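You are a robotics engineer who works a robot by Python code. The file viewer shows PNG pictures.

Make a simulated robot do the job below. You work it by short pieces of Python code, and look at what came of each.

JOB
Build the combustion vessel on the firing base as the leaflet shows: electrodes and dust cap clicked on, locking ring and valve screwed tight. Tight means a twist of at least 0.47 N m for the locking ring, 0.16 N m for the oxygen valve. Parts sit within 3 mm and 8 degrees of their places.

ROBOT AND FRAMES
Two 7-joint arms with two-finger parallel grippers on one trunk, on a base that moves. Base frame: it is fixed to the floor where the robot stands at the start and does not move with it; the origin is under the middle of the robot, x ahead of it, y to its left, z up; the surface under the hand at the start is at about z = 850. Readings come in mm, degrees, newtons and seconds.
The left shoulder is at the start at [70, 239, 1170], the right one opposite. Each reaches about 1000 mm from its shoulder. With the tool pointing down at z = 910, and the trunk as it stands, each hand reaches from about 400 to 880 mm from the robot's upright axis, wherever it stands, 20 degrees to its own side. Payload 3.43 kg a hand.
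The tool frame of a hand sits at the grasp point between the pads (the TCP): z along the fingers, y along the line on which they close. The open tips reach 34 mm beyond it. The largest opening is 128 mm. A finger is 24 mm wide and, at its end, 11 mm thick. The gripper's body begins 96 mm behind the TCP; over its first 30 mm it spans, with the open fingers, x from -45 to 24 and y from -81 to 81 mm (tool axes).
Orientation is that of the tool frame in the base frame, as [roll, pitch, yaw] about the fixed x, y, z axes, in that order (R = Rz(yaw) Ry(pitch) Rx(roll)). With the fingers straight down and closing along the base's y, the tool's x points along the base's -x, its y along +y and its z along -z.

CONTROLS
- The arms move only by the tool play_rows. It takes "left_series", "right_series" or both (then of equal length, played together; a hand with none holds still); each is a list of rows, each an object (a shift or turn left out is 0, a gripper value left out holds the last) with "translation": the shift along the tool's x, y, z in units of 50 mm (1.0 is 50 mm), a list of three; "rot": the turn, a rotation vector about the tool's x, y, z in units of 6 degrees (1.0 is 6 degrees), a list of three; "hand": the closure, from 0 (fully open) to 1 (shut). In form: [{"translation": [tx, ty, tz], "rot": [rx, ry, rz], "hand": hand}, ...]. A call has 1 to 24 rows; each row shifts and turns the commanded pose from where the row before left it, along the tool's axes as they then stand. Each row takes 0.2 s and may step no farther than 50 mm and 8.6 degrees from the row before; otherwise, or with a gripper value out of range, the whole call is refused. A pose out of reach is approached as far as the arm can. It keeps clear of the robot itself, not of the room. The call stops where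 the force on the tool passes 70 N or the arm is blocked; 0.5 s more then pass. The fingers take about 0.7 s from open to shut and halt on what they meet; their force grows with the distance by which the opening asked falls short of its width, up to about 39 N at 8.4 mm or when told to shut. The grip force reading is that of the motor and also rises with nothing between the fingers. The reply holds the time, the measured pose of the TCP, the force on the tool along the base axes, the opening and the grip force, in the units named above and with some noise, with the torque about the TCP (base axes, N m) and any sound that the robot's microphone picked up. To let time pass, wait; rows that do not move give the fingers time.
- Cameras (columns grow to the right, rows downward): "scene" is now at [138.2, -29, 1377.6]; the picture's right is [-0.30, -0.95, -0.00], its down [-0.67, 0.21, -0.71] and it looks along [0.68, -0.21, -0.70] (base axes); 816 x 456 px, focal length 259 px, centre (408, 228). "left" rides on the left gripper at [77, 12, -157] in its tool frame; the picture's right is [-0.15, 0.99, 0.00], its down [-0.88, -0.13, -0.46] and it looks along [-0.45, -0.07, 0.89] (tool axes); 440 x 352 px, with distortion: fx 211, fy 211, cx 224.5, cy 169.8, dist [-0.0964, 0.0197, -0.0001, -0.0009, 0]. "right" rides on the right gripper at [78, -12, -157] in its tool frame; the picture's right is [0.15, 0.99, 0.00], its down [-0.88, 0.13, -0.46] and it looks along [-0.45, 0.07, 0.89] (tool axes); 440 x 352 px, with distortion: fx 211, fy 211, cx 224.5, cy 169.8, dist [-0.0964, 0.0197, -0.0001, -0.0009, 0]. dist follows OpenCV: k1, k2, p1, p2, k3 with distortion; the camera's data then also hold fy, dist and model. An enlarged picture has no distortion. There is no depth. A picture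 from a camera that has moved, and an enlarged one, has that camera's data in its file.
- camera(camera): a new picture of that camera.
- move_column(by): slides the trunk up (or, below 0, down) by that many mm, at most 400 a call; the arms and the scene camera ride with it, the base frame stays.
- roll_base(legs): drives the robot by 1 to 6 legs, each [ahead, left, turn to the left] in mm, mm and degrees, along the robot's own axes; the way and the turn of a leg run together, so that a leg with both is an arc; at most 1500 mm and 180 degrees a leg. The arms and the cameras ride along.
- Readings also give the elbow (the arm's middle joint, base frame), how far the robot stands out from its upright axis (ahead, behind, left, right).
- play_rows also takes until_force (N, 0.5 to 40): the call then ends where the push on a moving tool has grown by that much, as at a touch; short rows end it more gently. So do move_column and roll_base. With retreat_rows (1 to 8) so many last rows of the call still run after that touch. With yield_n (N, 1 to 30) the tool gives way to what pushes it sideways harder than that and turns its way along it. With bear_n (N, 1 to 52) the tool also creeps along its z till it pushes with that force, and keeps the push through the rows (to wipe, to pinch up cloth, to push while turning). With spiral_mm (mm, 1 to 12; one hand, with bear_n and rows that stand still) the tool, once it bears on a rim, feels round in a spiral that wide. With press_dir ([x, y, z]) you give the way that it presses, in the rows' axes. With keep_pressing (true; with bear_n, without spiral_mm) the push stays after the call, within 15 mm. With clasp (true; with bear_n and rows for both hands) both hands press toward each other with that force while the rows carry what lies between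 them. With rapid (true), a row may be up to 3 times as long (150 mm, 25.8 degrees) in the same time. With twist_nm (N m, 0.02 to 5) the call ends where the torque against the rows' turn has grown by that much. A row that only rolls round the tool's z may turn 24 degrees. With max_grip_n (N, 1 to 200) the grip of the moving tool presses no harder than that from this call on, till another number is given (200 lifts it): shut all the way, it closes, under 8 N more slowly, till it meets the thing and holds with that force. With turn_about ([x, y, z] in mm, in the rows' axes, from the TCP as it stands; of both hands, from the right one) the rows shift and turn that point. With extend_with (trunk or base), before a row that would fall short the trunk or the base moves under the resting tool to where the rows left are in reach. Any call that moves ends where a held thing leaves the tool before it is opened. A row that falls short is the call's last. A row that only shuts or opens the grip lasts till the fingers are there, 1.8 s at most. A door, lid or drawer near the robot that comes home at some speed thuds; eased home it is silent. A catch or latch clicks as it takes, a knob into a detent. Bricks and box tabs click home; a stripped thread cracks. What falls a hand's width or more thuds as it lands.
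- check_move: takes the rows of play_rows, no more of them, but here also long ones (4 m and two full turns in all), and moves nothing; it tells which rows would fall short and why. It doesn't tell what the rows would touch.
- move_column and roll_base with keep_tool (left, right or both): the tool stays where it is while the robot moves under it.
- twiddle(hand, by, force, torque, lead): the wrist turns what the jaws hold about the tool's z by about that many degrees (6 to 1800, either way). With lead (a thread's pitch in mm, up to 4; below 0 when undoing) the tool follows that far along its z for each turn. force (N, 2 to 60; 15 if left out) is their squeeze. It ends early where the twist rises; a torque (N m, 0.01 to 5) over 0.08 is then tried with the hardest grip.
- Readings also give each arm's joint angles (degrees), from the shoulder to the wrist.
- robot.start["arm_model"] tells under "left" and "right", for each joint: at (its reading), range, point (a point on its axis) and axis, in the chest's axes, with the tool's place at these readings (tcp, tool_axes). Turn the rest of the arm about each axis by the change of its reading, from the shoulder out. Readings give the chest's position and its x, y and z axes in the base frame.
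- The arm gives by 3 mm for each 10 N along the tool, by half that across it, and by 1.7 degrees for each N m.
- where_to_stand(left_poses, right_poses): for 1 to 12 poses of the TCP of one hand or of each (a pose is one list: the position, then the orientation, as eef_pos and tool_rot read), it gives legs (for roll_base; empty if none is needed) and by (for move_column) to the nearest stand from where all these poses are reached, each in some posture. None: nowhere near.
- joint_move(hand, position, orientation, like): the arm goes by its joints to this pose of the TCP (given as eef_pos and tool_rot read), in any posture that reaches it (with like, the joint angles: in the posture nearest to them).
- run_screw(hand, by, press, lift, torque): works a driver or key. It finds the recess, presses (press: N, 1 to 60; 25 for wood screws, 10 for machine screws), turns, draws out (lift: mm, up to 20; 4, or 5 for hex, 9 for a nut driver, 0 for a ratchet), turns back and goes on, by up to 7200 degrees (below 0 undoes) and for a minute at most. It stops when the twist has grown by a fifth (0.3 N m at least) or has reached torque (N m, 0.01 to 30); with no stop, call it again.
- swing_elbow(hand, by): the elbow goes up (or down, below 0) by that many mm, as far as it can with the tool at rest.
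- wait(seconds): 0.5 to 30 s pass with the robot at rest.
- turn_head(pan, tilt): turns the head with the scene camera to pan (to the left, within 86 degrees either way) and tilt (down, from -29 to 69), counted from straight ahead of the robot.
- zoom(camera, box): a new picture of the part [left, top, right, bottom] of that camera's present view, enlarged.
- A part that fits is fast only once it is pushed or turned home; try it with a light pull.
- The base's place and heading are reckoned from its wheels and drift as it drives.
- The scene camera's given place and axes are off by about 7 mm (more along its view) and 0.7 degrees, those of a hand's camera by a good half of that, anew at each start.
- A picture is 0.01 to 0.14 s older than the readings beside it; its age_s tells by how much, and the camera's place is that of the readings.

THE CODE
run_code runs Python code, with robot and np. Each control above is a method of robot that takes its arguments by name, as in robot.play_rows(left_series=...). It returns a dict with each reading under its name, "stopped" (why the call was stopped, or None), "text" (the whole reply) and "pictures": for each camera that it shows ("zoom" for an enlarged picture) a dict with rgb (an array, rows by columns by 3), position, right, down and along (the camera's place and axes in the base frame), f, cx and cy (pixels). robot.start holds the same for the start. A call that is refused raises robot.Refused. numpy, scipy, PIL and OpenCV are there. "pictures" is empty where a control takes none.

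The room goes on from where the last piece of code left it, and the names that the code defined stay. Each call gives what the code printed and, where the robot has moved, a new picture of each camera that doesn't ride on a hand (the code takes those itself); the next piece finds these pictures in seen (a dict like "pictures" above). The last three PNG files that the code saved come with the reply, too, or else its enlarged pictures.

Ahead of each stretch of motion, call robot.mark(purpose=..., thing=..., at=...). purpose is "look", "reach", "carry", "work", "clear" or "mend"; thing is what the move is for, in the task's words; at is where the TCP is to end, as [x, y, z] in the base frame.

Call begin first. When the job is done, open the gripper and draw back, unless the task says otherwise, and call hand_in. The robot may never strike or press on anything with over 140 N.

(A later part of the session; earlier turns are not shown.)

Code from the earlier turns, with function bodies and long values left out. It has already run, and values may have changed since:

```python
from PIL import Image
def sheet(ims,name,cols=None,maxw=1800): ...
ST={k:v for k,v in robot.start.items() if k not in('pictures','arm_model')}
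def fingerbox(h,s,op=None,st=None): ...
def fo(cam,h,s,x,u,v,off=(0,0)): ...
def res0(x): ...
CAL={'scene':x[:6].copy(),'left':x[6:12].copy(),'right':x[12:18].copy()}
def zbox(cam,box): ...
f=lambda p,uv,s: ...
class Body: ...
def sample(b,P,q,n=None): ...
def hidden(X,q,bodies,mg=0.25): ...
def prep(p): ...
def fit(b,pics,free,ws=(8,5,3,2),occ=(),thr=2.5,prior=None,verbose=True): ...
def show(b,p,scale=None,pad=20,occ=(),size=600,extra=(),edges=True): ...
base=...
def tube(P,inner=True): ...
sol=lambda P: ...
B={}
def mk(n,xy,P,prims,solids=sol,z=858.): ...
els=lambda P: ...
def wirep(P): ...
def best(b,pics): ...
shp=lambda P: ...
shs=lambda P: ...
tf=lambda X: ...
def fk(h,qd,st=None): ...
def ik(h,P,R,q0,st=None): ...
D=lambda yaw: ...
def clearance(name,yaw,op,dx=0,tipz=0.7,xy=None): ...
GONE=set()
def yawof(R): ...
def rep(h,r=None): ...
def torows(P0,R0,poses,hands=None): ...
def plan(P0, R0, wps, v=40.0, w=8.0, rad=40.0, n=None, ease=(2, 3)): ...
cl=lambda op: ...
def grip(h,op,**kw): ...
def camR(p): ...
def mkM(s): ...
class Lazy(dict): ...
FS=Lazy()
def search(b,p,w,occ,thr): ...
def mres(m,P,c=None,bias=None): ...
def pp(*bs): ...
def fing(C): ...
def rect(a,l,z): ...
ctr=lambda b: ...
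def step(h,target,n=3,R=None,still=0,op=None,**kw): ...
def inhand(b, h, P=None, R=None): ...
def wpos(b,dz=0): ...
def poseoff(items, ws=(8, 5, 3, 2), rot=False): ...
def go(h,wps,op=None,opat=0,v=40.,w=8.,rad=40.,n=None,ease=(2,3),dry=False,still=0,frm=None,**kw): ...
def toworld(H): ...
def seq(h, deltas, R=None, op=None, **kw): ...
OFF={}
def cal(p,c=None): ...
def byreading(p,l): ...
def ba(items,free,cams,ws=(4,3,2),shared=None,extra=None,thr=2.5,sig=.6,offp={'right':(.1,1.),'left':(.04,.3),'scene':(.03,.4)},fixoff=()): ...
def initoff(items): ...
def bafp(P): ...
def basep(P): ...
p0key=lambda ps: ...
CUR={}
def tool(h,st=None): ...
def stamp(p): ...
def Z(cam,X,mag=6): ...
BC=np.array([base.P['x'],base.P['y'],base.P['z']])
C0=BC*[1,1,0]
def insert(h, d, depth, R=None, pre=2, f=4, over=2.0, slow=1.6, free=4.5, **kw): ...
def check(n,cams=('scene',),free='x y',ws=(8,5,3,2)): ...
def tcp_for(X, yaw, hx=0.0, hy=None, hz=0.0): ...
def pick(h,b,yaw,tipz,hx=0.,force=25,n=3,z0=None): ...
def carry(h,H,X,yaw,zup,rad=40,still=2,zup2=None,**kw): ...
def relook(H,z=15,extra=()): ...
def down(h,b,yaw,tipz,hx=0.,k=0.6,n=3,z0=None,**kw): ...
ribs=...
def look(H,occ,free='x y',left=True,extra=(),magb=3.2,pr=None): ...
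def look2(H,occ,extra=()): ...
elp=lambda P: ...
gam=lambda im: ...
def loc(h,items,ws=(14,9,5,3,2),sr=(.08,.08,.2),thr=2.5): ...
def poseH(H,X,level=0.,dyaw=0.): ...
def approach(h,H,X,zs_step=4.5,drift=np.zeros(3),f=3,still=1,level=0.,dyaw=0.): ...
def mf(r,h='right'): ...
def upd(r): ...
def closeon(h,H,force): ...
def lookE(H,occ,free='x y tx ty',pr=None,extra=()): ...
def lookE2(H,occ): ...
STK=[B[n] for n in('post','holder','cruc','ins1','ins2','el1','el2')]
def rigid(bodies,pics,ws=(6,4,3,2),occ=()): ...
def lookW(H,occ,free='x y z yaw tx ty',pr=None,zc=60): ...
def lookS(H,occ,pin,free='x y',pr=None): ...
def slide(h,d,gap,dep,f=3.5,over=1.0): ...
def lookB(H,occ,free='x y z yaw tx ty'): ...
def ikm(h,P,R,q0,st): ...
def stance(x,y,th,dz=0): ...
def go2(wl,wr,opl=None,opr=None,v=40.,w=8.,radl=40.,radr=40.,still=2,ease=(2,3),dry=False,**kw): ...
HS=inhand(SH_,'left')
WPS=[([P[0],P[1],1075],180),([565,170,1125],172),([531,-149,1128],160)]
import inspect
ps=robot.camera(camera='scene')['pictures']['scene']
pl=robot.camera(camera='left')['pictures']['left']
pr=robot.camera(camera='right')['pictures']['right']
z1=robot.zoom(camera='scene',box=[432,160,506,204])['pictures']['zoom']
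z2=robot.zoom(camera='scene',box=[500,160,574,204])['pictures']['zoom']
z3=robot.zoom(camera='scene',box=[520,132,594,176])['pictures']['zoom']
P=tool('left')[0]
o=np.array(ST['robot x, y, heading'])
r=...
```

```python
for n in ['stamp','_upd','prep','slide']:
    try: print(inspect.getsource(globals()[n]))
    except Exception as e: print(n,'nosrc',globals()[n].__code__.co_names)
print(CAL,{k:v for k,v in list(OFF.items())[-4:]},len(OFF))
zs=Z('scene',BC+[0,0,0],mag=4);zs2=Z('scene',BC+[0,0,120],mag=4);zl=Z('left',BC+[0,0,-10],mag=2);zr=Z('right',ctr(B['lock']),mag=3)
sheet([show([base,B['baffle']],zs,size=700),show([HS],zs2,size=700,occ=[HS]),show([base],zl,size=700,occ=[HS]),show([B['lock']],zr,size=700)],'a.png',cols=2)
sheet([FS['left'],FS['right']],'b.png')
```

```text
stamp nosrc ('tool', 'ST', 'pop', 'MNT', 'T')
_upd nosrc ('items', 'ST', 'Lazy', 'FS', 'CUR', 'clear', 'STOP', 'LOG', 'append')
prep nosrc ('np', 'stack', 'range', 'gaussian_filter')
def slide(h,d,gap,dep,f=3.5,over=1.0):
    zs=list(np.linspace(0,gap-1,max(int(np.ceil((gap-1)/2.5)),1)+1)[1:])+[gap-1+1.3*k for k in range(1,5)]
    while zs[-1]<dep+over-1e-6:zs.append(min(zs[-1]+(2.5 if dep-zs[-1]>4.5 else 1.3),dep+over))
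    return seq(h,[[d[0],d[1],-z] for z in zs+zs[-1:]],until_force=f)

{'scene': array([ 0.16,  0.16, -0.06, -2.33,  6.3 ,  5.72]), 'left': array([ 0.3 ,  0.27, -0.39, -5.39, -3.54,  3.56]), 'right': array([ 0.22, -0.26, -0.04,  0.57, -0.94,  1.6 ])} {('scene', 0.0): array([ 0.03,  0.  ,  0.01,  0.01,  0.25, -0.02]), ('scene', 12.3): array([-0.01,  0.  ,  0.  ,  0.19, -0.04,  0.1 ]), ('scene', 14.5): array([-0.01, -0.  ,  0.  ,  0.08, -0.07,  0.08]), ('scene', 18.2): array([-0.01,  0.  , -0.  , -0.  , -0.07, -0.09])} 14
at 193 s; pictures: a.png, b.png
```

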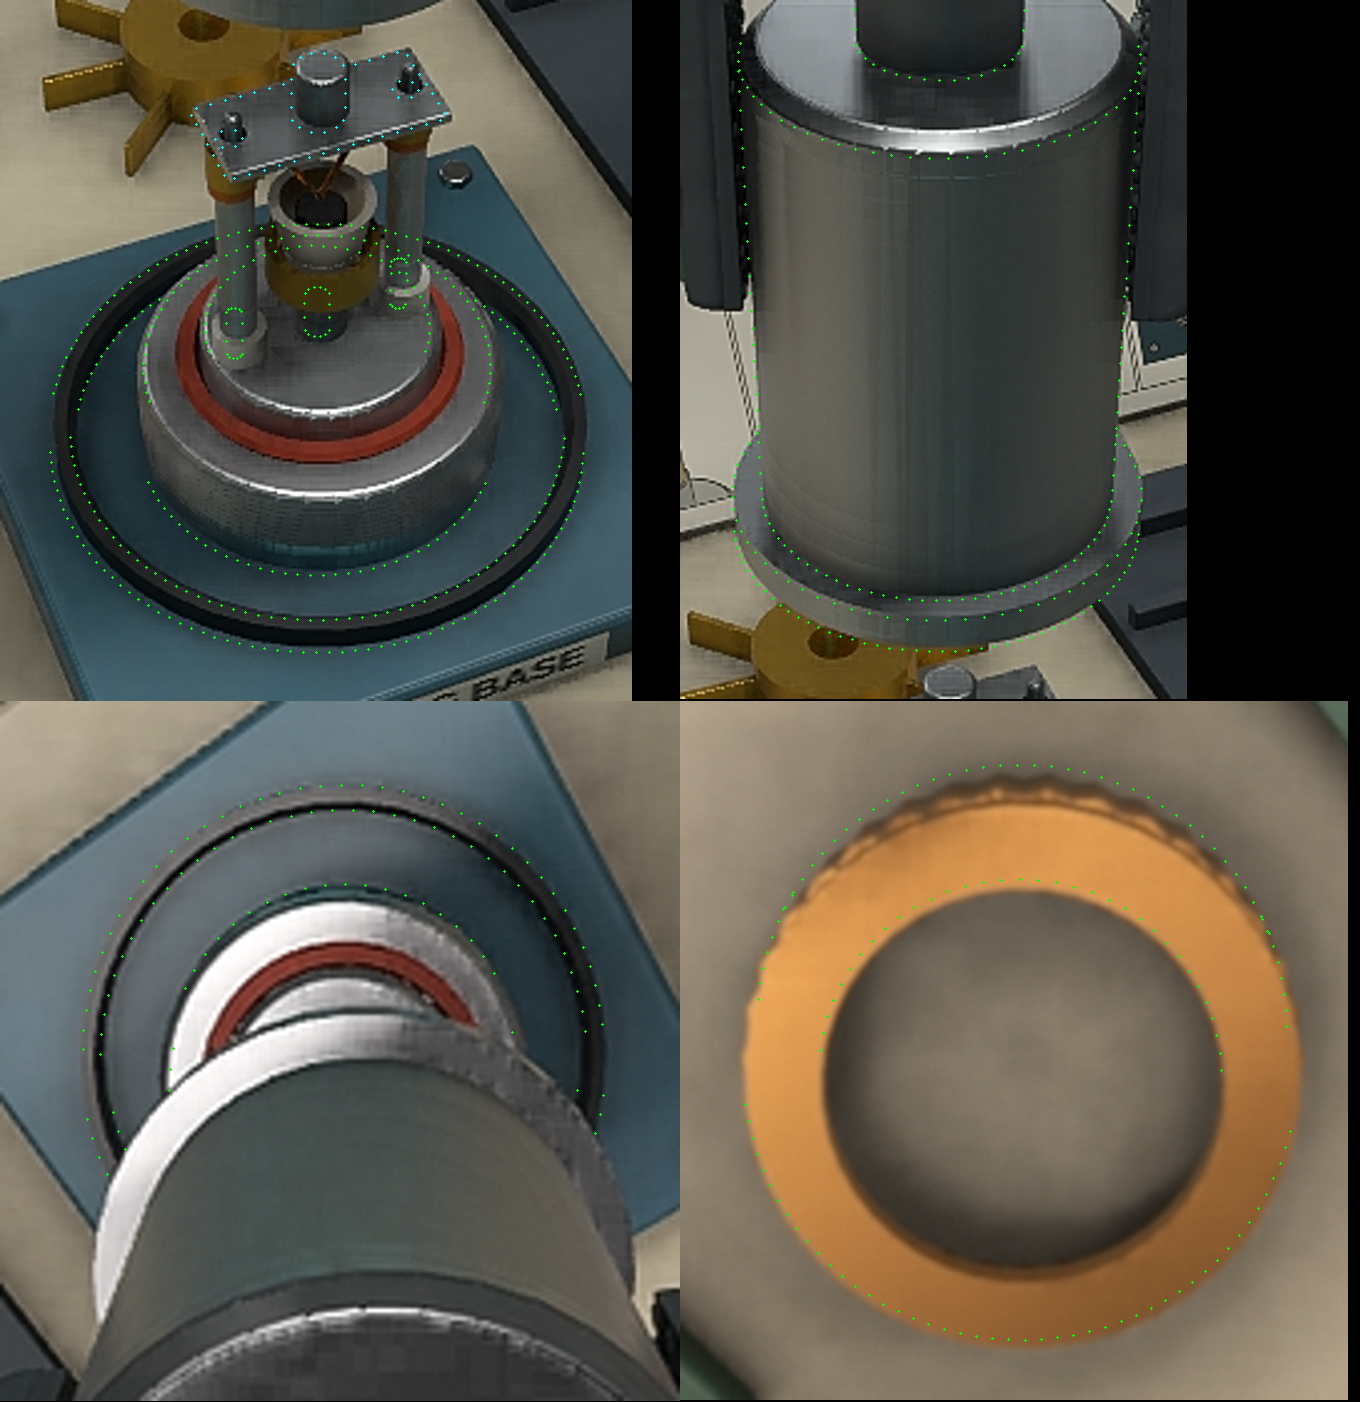

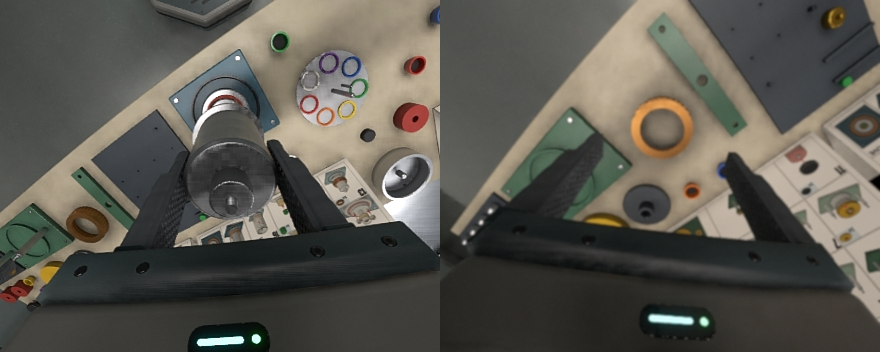

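```python
import copy
OLD={k:dict(v.P) for k,v in B.items()};OLDB=dict(base.P)
Wsh=toworld(HS)
OCC=[B[k] for k in ['post','holder','cruc','ins1','ins2','el1','el2','wire','sl1','sl2','baffle']]
def cp(b):return Body(b.name,dict(b.P),b.prims,b.solids,hand=b.hand)
zb=Z('scene',BC+[0,0,-10],mag=5);zk=Z('scene',BC+[0,0,70],mag=6);zsh=Z('scene',wpos(HS,65),mag=4)
c=cp(base);fit(c,[zb],'x y',occ=OCC);print(c.P['x']-base.P['x'],c.P['y']-base.P['y'])
c=cp(base);fit(c,[zb],'x y z',occ=OCC);print([c.P[k]-base.P[k] for k in 'xyz'])
c=cp(B['baffle']);fit(c,[zk],'x y yaw',occ=OCC[:-1]);print([c.P[k]-B['baffle'].P[k] for k in ['x','y','yaw']])
for n in ['valve','cap','lock','shield']:
    try:check(n)
    except Exception as e:print(n,e)
zl1=Z('left',BC+[0,0,-10],mag=2);zl2=Z('left',wpos(HS,70),mag=1.6)
c=cp(base);fit(c,[zl1],'x y z',occ=OCC+[HS]);print('left',[c.P[k]-base.P[k] for k in 'xyz'])
h2=cp(HS);fit(h2,[zl2],'x y z tx ty',occ=[h2],prior=None);print(h2.P)
w2=cp(Wsh);fit(w2,[zsh],'x y z tx ty',occ=[w2]);print(Wsh.P,w2.P)
sheet([show([h2],zl2,size=700,occ=[h2]),show([w2],zsh,size=700,occ=[w2])],'a.png')
```

```text
base {'x': 457.5, 'y': -408.51} n [338] med [0.23]
0.6126483295014395 -1.4111386155367995
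base {'x': 457.45, 'y': -408.46, 'z': 906.14} n [339] med [0.23]
[0.5581000209037938, -1.363933050323908, 0.09709160840452569]
baffle {'x': 456.83, 'y': -408.63, 'yaw': -17.28} n [97] med [0.19]
[0.4332376672509781, -1.8016468370491907, -0.3027691286177294]
valve {'x': 494.99, 'y': -593.84} n [55] med [0.19]
   shift [ 0.64 -1.25]
cap {'x': 584.11, 'y': -640.53} n [20] med [0.4]
   shift [ 0.63 -1.32]
lock {'x': 371.12, 'y': -871.31} n [151] med [0.2]
   shift [ 0.8  -0.86]
shield {'x': 690.85, 'y': 154.52} n [133] med [0.47]
   shift [ 0.92 -0.4 ]
base {'x': 459.7, 'y': -410.12, 'z': 903.19} n [106] med [0.42]
left [2.8161461387342683, -3.021022465939893, -2.8545330825693327]
shell_h {'x': -0.27, 'y': -0.04, 'z': -90.03, 'tx': -0.11, 'ty': -0.12} n [163] med [0.23]
{'tx': -0.10964394506378833, 'ty': -0.12164992210742635, 'yaw': np.float64(-179.75998583730154), 'x': -0.2746290040450584, 'y': -0.03701481058457782, 'z': -90.02724997620636, 'rf': 41.83339229222794, 'hf': 7.875987332173176, 'r': 35.77652565426726, 'h': 107.85128644661185, 'rn': 14.878153878393373, 'hn': 127.89038443085917, 'rt': 3.7684491719153876, 'ht': 138.92476346881207, 'ch': 2.9035264054291687}
shell {'x': 458.34, 'y': -406.24, 'z': 1037.11, 'tx': 0.72, 'ty': 0.49} n [276] med [0.25]
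{'tx': np.float64(0.4857657115818747), 'ty': np.float64(0.09447000754627967), 'yaw': np.float64(-40.95298662900547), 'x': np.float64(457.99296919862763), 'y': np.float64(-405.5829013872643), 'z': np.float64(1036.9138421315645), 'rf': 41.83339229222794, 'hf': 7.875987332173176, 'r': 35.77652565426726, 'h': 107.85128644661185, 'rn': 14.878153878393373, 'hn': 127.89038443085917, 'rt': 3.7684491719153876, 'ht': 138.92476346881207, 'ch': 2.9035264054291687} {'tx': 0.7246830849864698, 'ty': 0.48847960861290524, 'yaw': np.float64(-40.95298662900547), 'x': 458.3404324573356, 'y': -406.2354305328528, 'z': 1037.1068359899673, 'rf': 41.83339229222794, 'hf': 7.875987332173176, 'r': 35.77652565426726, 'h': 107.85128644661185, 'rn': 14.878153878393373, 'hn': 127.89038443085917, 'rt': 3.7684491719153876, 'ht': 138.92476346881207, 'ch': 2.9035264054291687}
at 193 s; pictures: a.png
```

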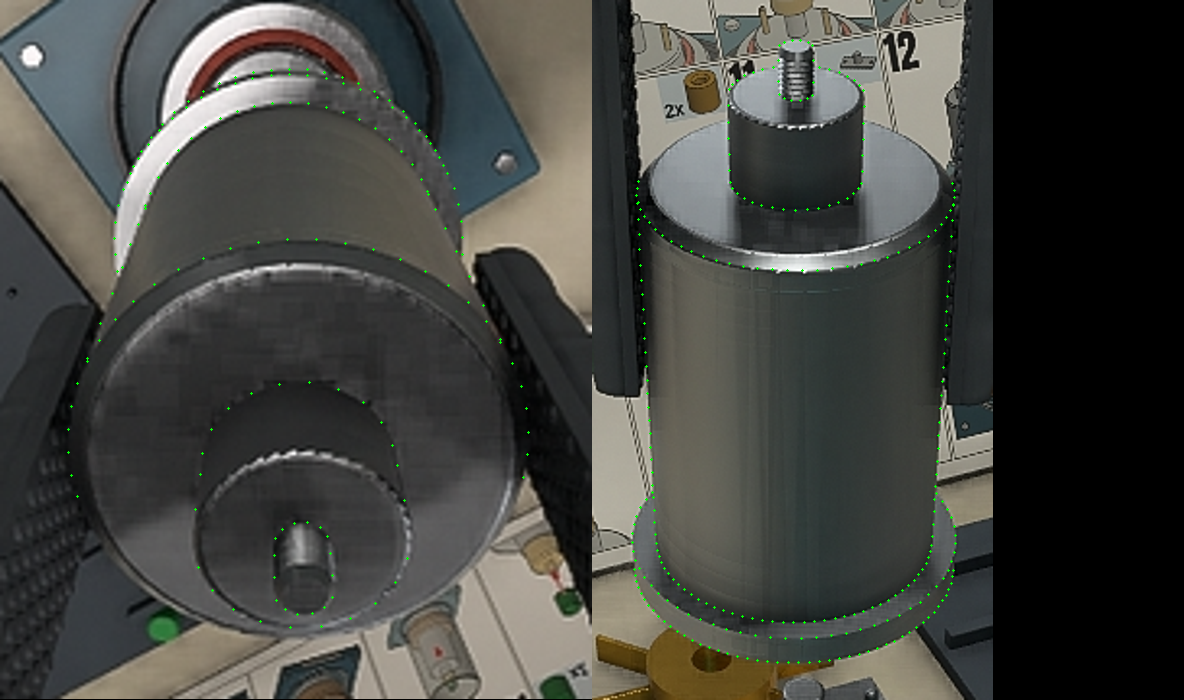

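```python
dW=np.array([0.6,-1.38,0])
for k,b in B.items():
    d={'shield':[0.92,-0.4],'lock':[0.8,-0.86]}.get(k,dW[:2]);b.P['x']+=d[0];b.P['y']+=d[1]
base.P['x']+=dW[0];base.P['y']+=dW[1];BC=BC+dW;C0=C0+dW[:len(C0)]
for b in ribs if isinstance(ribs,(list,tuple)) else []:
    try:b.P['x']+=dW[0];b.P['y']+=dW[1]
    except Exception as e:print(e)
HS.P.update({k:h2.P[k] for k in['x','y','z','tx','ty']})
loc('left',[(base,zl1,OCC+[HS]),(HS,zsh,[HS])],sr=(.4,.4,.4))
w=toworld(HS);print({k:round(float(w.P[k]),2) for k in['x','y','z','tx','ty']},BC,B['baffle'].P['x'],B['baffle'].P['y'])
T,R=poseH(HS,[BC[0]-.3,BC[1],983.5],level=1.0);print(T,T-tool('left')[0])
go('left',[(T,R)],dry=True,v=16,ease=(2,3))
T2,R2=poseH(HS,[BC[0],BC[1],890],level=1.0);go('left',[(T2,R2)],dry=True,v=16,ease=(2,3))
```

```text
loc left shift [-1.11  0.86  0.48  0.13  0.23 -0.  ] n 349 res 0.6 -> tcp [ 456.66 -405.13 1127.12]
{'x': 456.41, 'y': -404.48, 'z': 1037.1, 'tx': 0.68, 'ty': 0.33} [ 457.49 -408.48  906.04] 456.99925152454546 -408.2109590194802
[ 456.93 -408.07 1073.53] [  0.26  -2.94 -53.6 ]
6 rows every row is in reach
12 rows every row is in reach
at 193 s; pictures: scene
```

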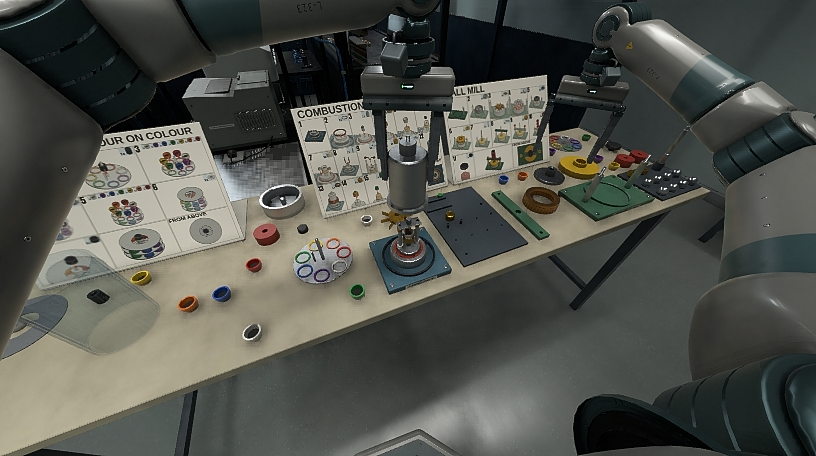

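```python
r=go('left',[(T,R)],v=16,ease=(2,3),still=2)
def meas_shell(sr=(.4,.4,.4),pic=True):
    zl1=Z('left',BC+[0,0,-20],mag=1.7);zsh=Z('scene',wpos(HS,50),mag=3.5);zb=Z('scene',BC+[0,0,-10],mag=5);zl2=Z('left',wpos(HS,70),mag=1.6)
    h2=cp(HS);fit(h2,[zl2],'x y z tx ty',occ=[h2])
    c=cp(base);fit(c,[zb],'x y',occ=OCC+[HS])
    w2=toworld(HS);print('reported',{k:round(float(w2.P[k]),2) for k in['x','y','z','tx','ty']});fit(w2,[zsh],'x y z tx ty',occ=[w2])
    loc('left',[(base,zl1,OCC+[HS]),(HS,zsh,[HS])],sr=sr)
    w=toworld(HS);print({k:round(float(w.P[k]),2) for k in['x','y','z','tx','ty']},BC)
    if pic:sheet([show([base,HS],zl1,size=800,occ=[HS]),show([HS,base],zsh,size=800,occ=[HS])],'a.png')
    return w,c,w2
w,c,w2=meas_shell()
```

```text
t 194.9 left [ 459.7 -409.6 1073.5] [-179.7    0.3  138.8] F [-0.4, -0.6, -15.2] T [0.03, 0.0, 0.02] op 71.8 gf 39.4 stop: None []
   at [ 459.31 -409.42 1073.75] err [ 2.38 -1.35  0.23] rot [-0.21 -0.   -0.04] rows 8
shell_h {'x': -0.38, 'y': 0.01, 'z': -90.14, 'tx': -0.11, 'ty': -0.08} n [163] med [0.24]
base {'x': 457.74, 'y': -407.83} n [339] med [0.23]
reported {'x': 459.57, 'y': -410.16, 'z': 983.73, 'tx': -0.21, 'ty': -0.0}
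shell {'x': 459.56, 'y': -409.54, 'z': 984.42, 'tx': 0.07, 'ty': 0.33} n [249] med [0.23]
loc left shift [-1.78  1.69  0.8   0.21  0.27 -0.  ] n 355 res 0.64 -> tcp [ 457.53 -407.73 1074.56]
{'x': 457.37, 'y': -408.14, 'z': 984.53, 'tx': -0.0, 'ty': 0.27} [ 457.49 -408.48  906.04]
at 195 s; pictures: scene, a.png
```

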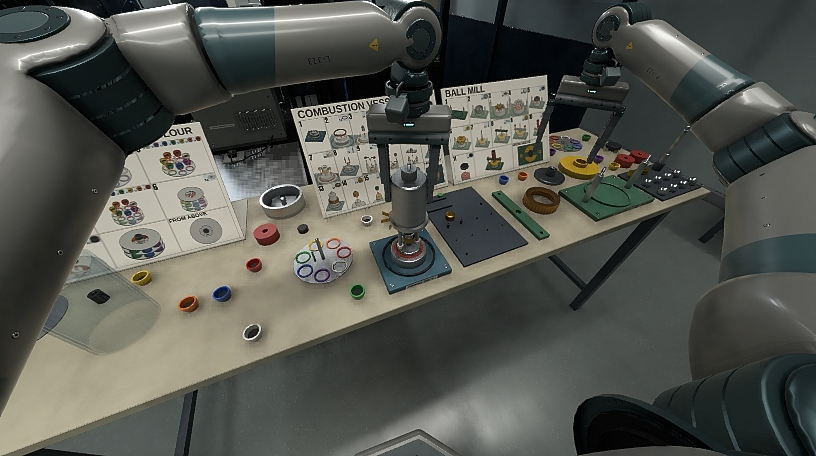

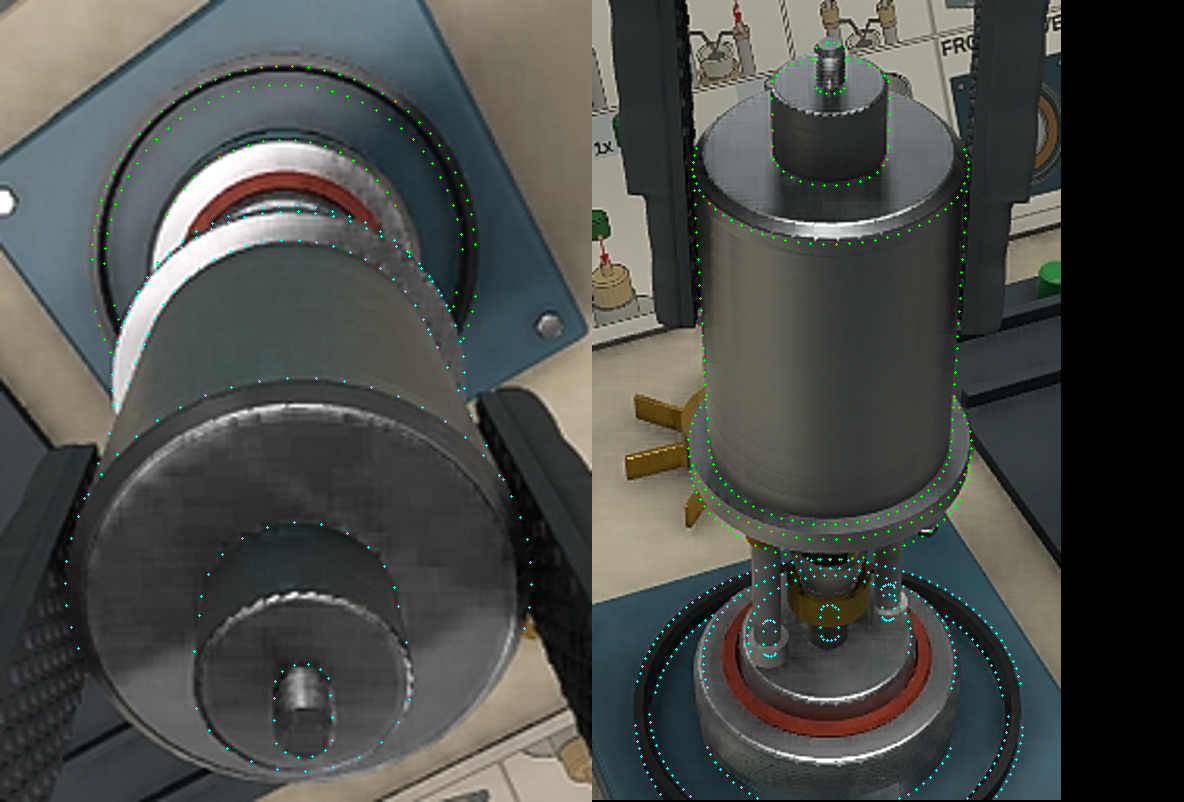

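```python
CUR.pop('left',None)
zl1=Z('left',BC+[0,0,-20],mag=1.7);stamp(zl1)
Pc=zl1['position'];u=(Pc-BC);u[2]=0;u/=np.linalg.norm(u);print(u)
zl3=Z('left',BC+u*35+[0,0,-25],mag=3)
sl=cp(B['seal']);sl.P.update(x=BC[0],y=BC[1],z=BC[2]-12.15);zb=Z('scene',BC+[0,0,-10],mag=6)
fit(sl,[zb],'x y',occ=OCC+[HS,base,sl])
c=cp(base);fit(c,[zb],'x y',occ=OCC+[HS])
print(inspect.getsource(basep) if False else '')
sheet([show([c,sl],zl3,size=1000,occ=[HS]),show([c,sl],zb,size=900,occ=[HS,c])],'a.png',cols=1)
Image.fromarray(zl3['rgb']).resize((1320,1056),Image.BICUBIC).save('b.png')
```

```text
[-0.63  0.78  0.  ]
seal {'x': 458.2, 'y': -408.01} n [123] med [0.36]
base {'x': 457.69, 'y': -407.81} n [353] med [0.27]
at 195 s; pictures: a.png, b.png
```

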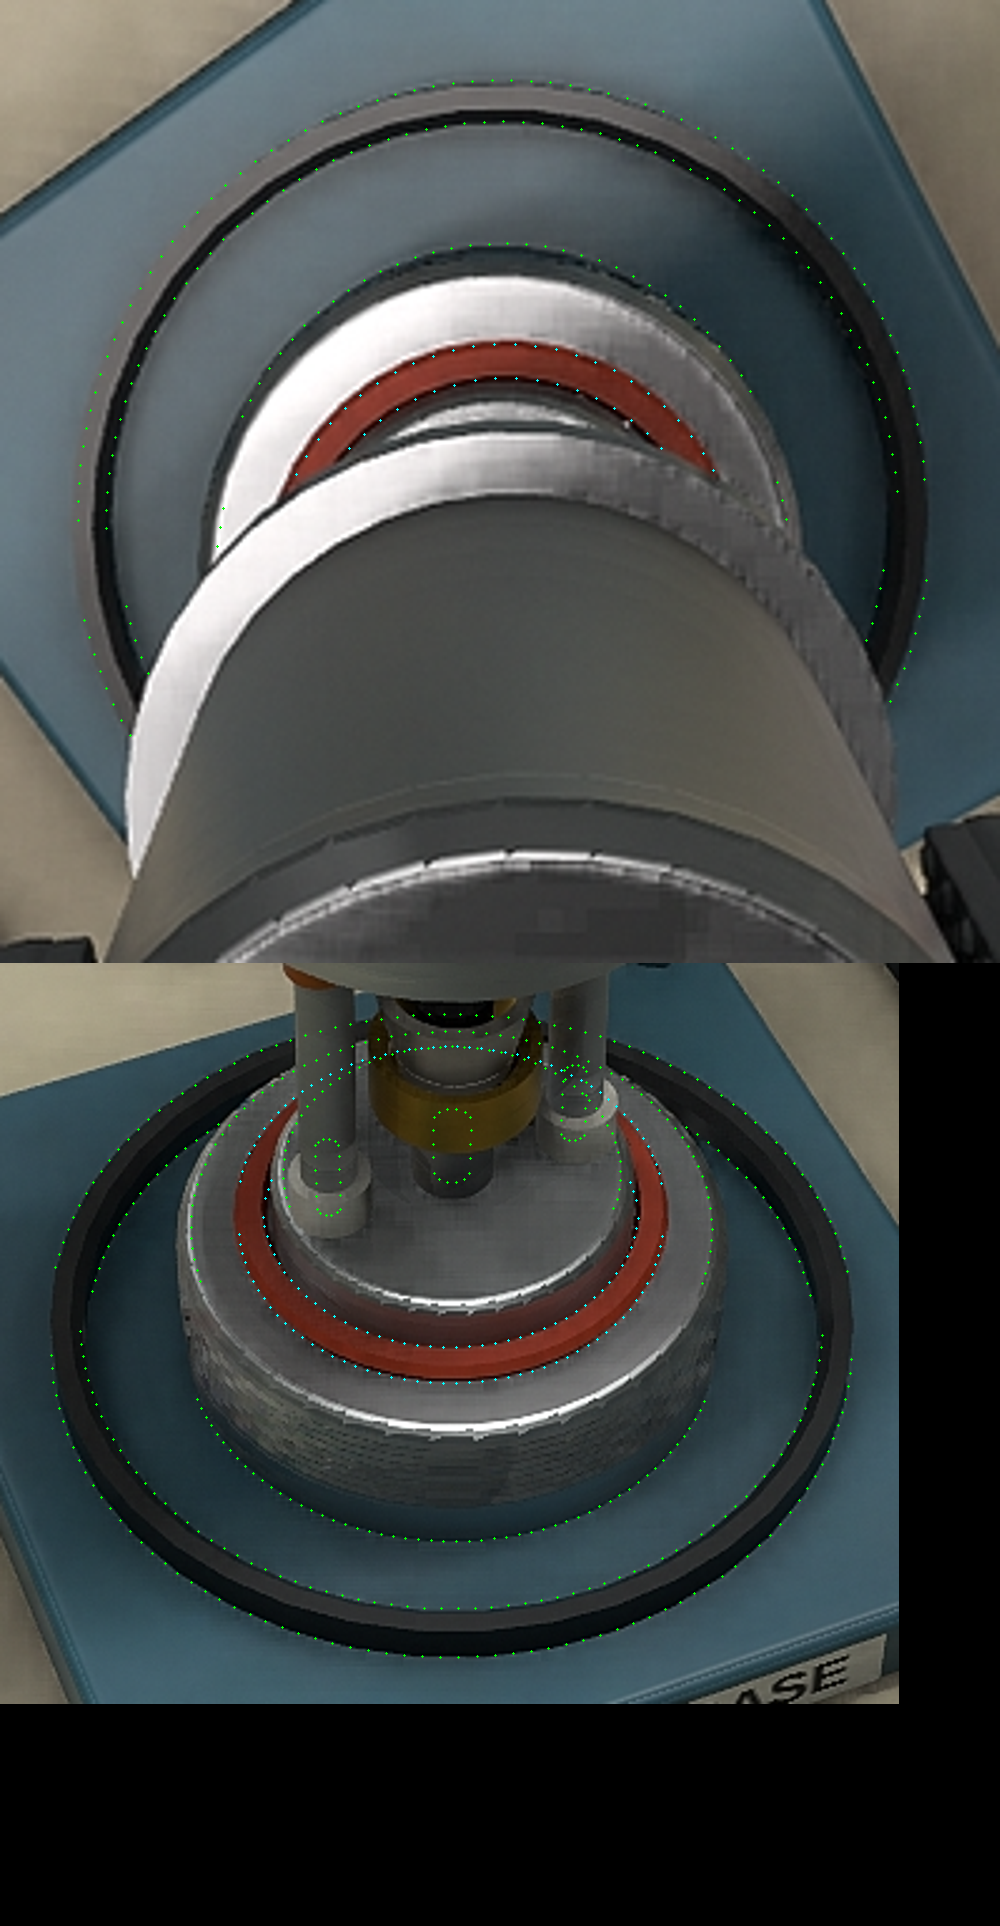

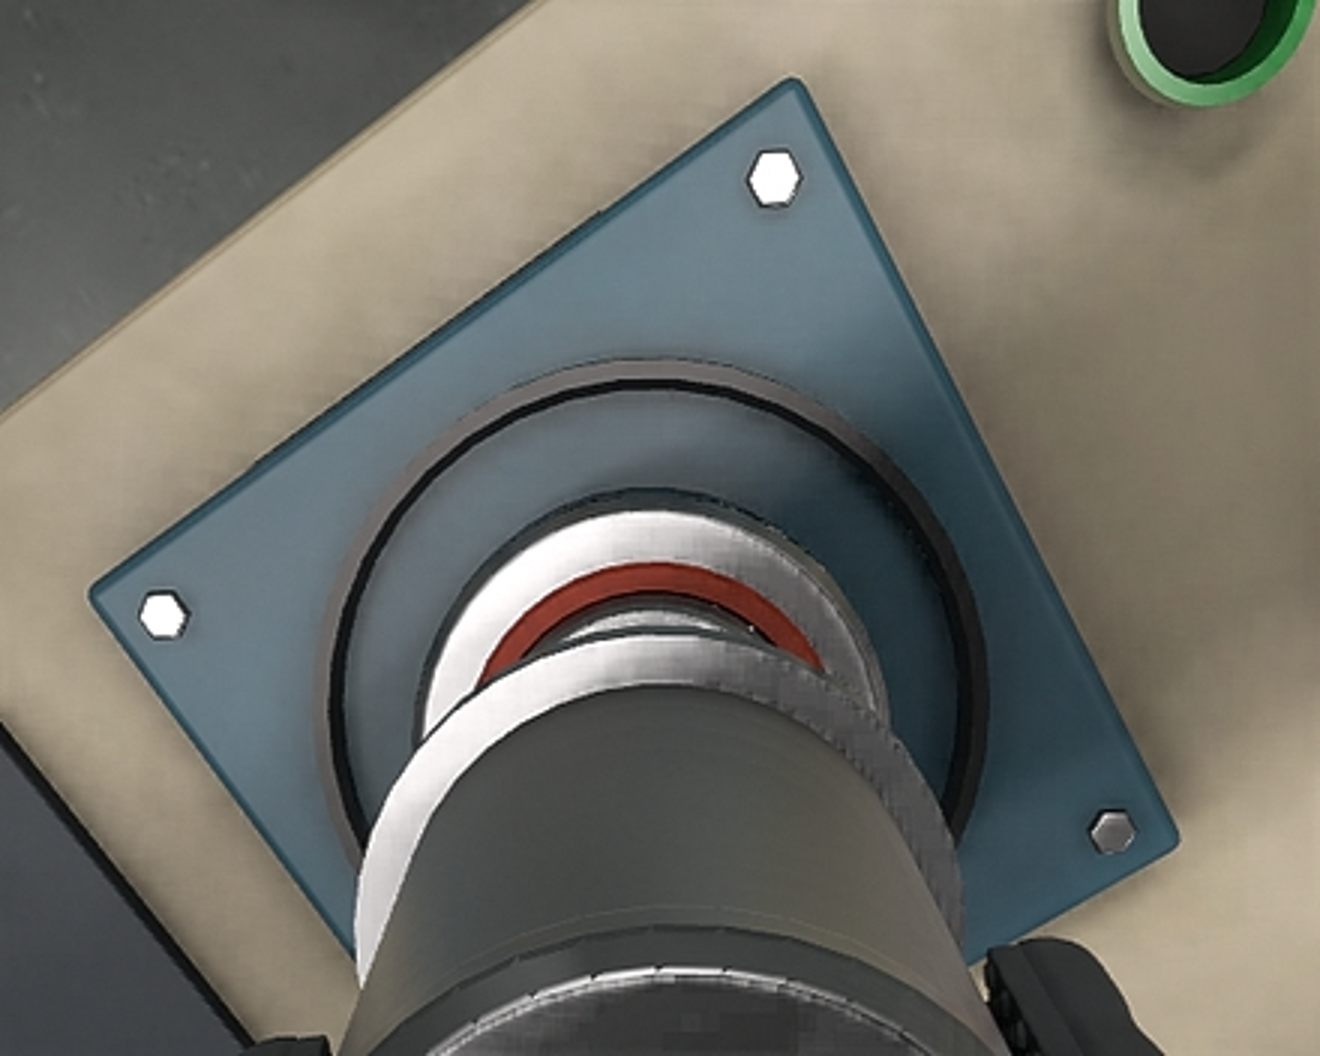

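```python
SL=sl;SLoff=np.array([sl.P['x']-c.P['x'],sl.P['y']-c.P['y']]);BFoff=np.array([B['baffle'].P['x']-BC[0],B['baffle'].P['y']-BC[1]])
def meas_shell(sr=(.25,.25,.3),pic=True,seal=True):
    CUR.pop('left',None)
    zl1=Z('left',BC+u*35+[0,0,-25],mag=2.6);zsh=Z('scene',wpos(HS,50),mag=3.5);zb=Z('scene',BC+[0,0,-10],mag=5.5);zl2=Z('left',wpos(HS,70),mag=1.6)
    h2=cp(HS);fit(h2,[zl2],'x y z tx ty',occ=[h2],ws=(4,3,2))
    c=cp(base);fit(c,[zb],'x y',occ=OCC+[HS],ws=(5,3,2));s=cp(SL);s.P.update(x=c.P['x']+SLoff[0],y=c.P['y']+SLoff[1])
    w2=toworld(HS);print('reported',{k:round(float(w2.P[k]),2) for k in['x','y','z','tx','ty']});fit(w2,[zsh],'x y z tx ty',occ=[w2],ws=(6,4,3,2))
    loc('left',[(c,zl1,OCC+[HS]),(HS,zsh,[HS])]+([(s,zl1,[HS,c])] if seal else []),sr=sr,ws=(4,3,2,2))
    w=toworld(HS);print({k:round(float(w.P[k]),2) for k in['x','y','z','tx','ty']},'rel base',w.P['x']-c.P['x'],w.P['y']-c.P['y'])
    if pic:sheet([show([c,s,HS],zl1,size=800,occ=[HS]),show([HS,c],zsh,size=800,occ=[HS])],'a.png')
    return w,c,w2
w,c,w2=meas_shell(pic=False)
X=np.array([c.P['x']+BFoff[0]*.7,c.P['y']+BFoff[1]*.7,980.0]);T,R=poseH(HS,X,level=.6);d=T-tool('left')[0];print(d)
d[:2]*=.9
if np.linalg.norm(d[:2])<4:
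    seq('left',[d*[.5,.5,.3],d*[1,1,.7],d,d,d],R=R)
    w,c,w2=meas_shell()
```

```text
shell_h {'x': -0.36, 'y': 0.03, 'z': -89.89, 'tx': -0.07, 'ty': -0.05} n [165] med [0.24]
base {'x': 457.71, 'y': -407.8} n [343] med [0.25]
reported {'x': 459.57, 'y': -410.16, 'z': 983.73, 'tx': -0.21, 'ty': -0.0}
shell {'x': 459.55, 'y': -409.54, 'z': 984.43, 'tx': 0.07, 'ty': 0.32} n [249] med [0.23]
loc left shift [ 0.81 -0.11  0.57  0.09  0.1  -0.  ] n 459 res 0.59 -> tcp [ 460.12 -409.53 1074.32]
{'x': 460.22, 'y': -410.14, 'z': 984.29, 'tx': -0.12, 'ty': 0.1} rel base 2.513948750629652 -2.3394845771979362
[-2.95  2.41 -4.29]
t 196.0 left [ 456.9 -406.5 1070.2] [-179.7    0.3  138.7] F [-0.2, -0.7, -14.3] T [0.03, 0.03, 0.02] op 71.8 gf 39.0 stop: None []
   at [ 456.67 -406.1  1069.55] moved [-3.45  3.43 -4.77] rot [-0.17 -0.03 -0.05]
shell_h {'x': -0.32, 'y': 0.01, 'z': -89.92, 'tx': -0.08, 'ty': -0.07} n [165] med [0.24]
base {'x': 457.79, 'y': -407.81} n [339] med [0.26]
reported {'x': 456.91, 'y': -406.86, 'z': 979.53, 'tx': -0.22, 'ty': 0.01}
shell {'x': 456.81, 'y': -406.69, 'z': 978.84, 'tx': 0.08, 'ty': 0.37} n [248] med [0.21]
loc left shift [ 0.14  0.01 -0.49  0.02  0.04 -0.  ] n 445 res 0.48 -> tcp [ 456.8  -406.09 1069.06]
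{'x': 456.99, 'y': -406.82, 'z': 979.04, 'tx': -0.2, 'ty': 0.05} rel base -0.7984251081959997 0.9915582348121461
at 196 s; pictures: scene, a.png
```

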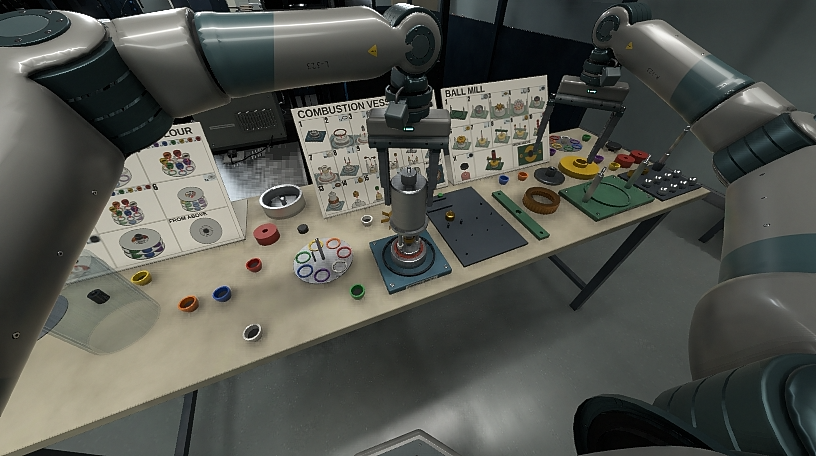

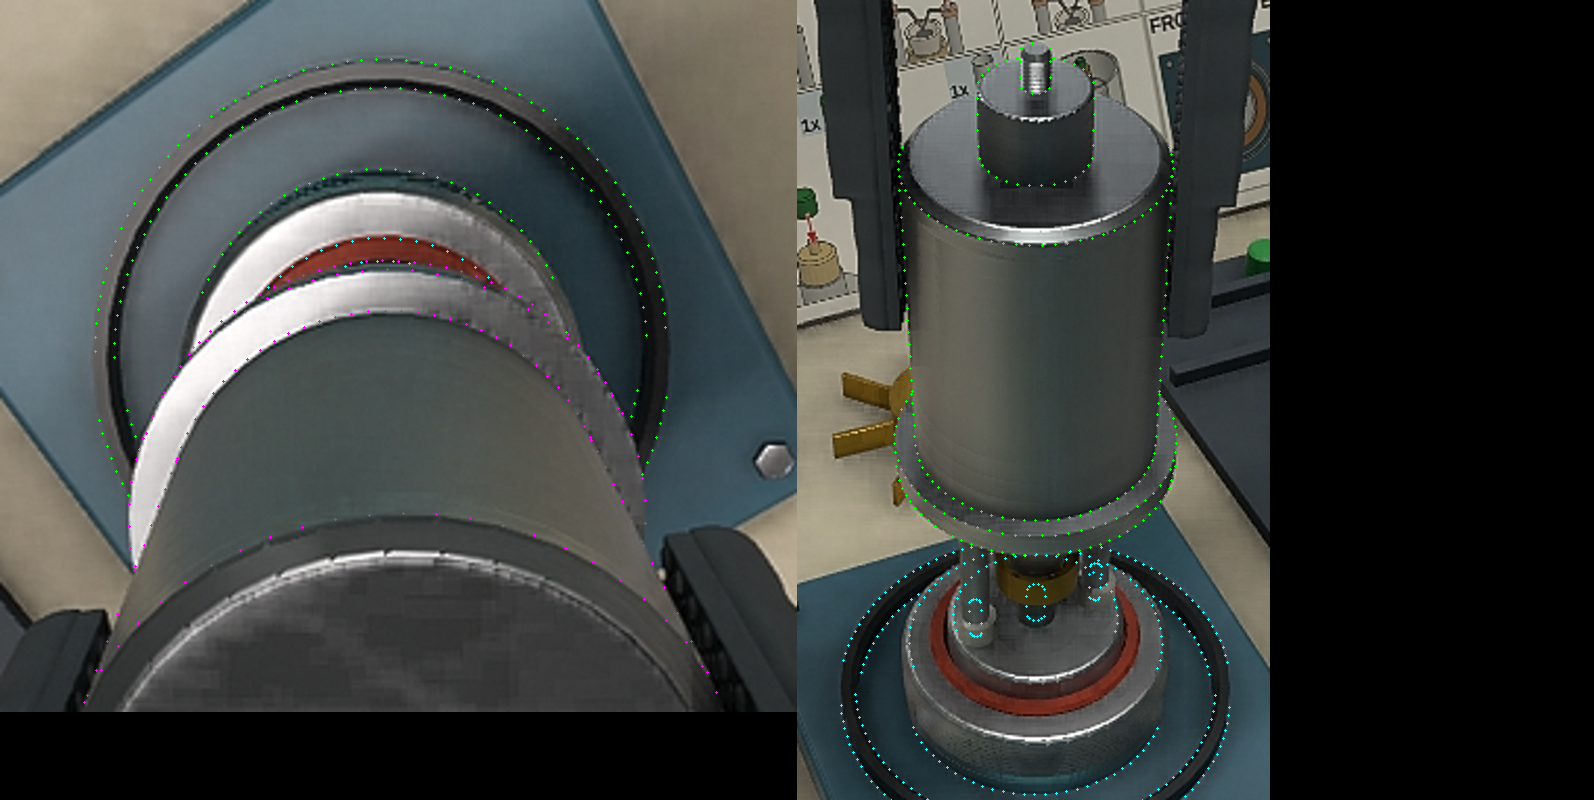

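```python
zs_=[1.2,2.6,4.2,6.2,9,13]+list(np.arange(17.8,62,4.8))+[64.5,67,67]
dd=[[0.2*min(1,z/2.5)-0.3*z/67,-0.45*min(1,z/2.5)+0.3*z/67,-z] for z in zs_];print(len(dd))
r=seq('left',dd,until_force=4);print(r['stopped'],r.get('heard'))
w,c,w2=meas_shell(seal=False)
```

```text
19
t 200.0 left [ 457.5 -407.6 1004.1] [-179.8    0.6  138.7] F [-0.1, -0.9, -13.5] T [0.02, 0.0, 0.02] op 71.8 gf 38.9 stop: None []
   at [ 456.84 -407.27 1003.6 ] moved [  0.04  -1.18 -65.46] rot [-0.19 -0.38  0.07]
None None
shell_h {'x': -0.25, 'y': -0.0, 'z': -90.02, 'tx': -0.09, 'ty': -0.11} n [163] med [0.26]
base {'x': 457.75, 'y': -407.91} n [269] med [0.2]
reported {'x': 457.63, 'y': -408.29, 'z': 913.58, 'tx': -0.39, 'ty': -0.33}
shell {'x': 458.24, 'y': -408.2, 'z': 912.75, 'tx': 0.05, 'ty': 0.15} n [234] med [0.24]
loc left shift [ 0.23  0.26 -0.74 -0.04 -0.03  0.  ] n 431 res 0.45 -> tcp [ 457.08 -407.01 1002.86]
{'x': 457.91, 'y': -408.09, 'z': 912.84, 'tx': -0.43, 'ty': -0.36} rel base 0.15986269616462323 -0.1841246225839086
at 200 s; pictures: scene, a.png
```

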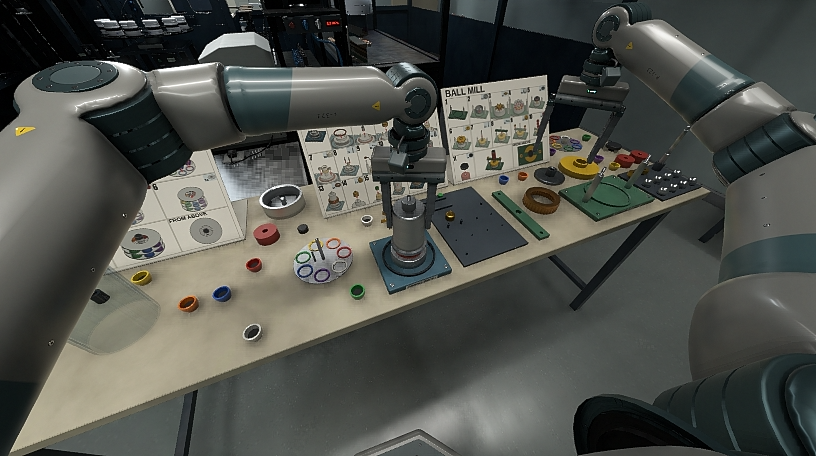

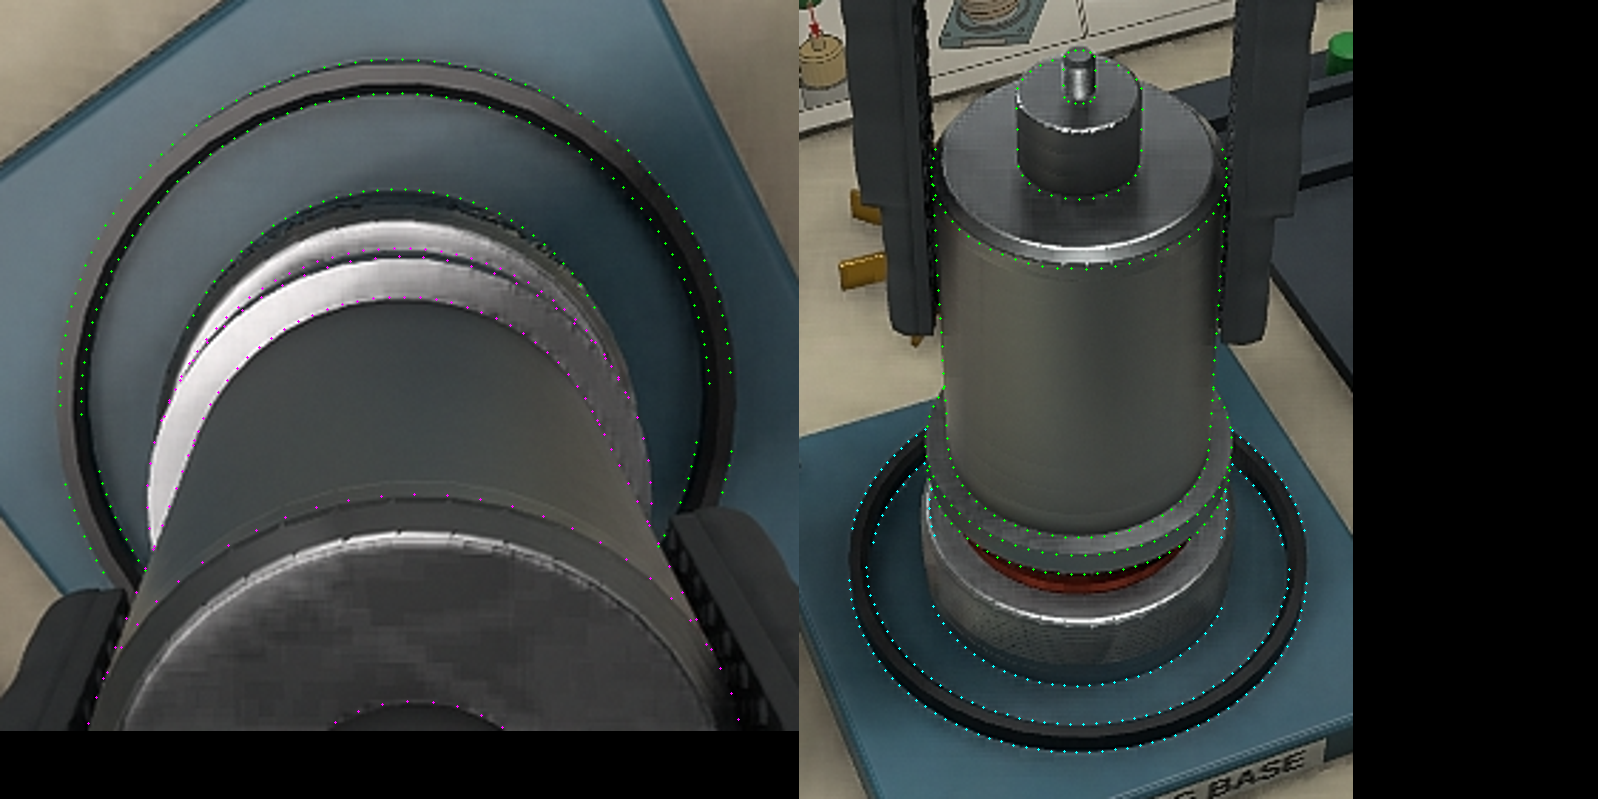

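```python
zs_=[2.5,5.5,8.5,11.5,14,16,17.6,19.2,20.8,22.4,24,24]
r=seq('left',[[-.1,.1,-z] for z in zs_],until_force=11);print(r['stopped'],r.get('heard'),mf(r,'left'))
w,c,w2=meas_shell(seal=False)
```

```text
t 202.3 left [ 457.1 -405.8  990.7] [-179.8    0.6  138.7] F [0.3, -1.7, -10.6] T [-0.04, -0.04, 0.0] op 71.8 gf 39.0 stop: stopped in row 9 (left hand): the force on the tool changed by as much as was asked; the commanded pose now lies on the row's line, as far along as the tool got []
   at [ 456.46 -406.2   990.22] moved [ -0.61   0.81 -12.64] rot [ 0.02  0.08 -0.08]
stopped in row 9 (left hand): the force on the tool changed by as much as was asked; the commanded pose now lies on the row's line, as far along as the tool got None None
shell_h {'x': -0.26, 'y': -0.04, 'z': -89.92, 'tx': -0.11, 'ty': -0.08} n [163] med [0.26]
base {'x': 457.74, 'y': -407.85} n [271] med [0.22]
reported {'x': 457.16, 'y': -407.25, 'z': 900.2, 'tx': -0.41, 'ty': -0.28}
shell {'x': 457.81, 'y': -407.79, 'z': 898.76, 'tx': 0.12, 'ty': 0.17} n [225] med [0.25]
loc left shift [ 0.44 -0.56 -1.59 -0.07 -0.04  0.  ] n 422 res 0.31 -> tcp [ 456.91 -406.75  988.63]
{'x': 457.66, 'y': -407.91, 'z': 898.61, 'tx': -0.48, 'ty': -0.32} rel base -0.07208197183376797 -0.06406608834970484
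at 202 s; pictures: scene, a.png
```

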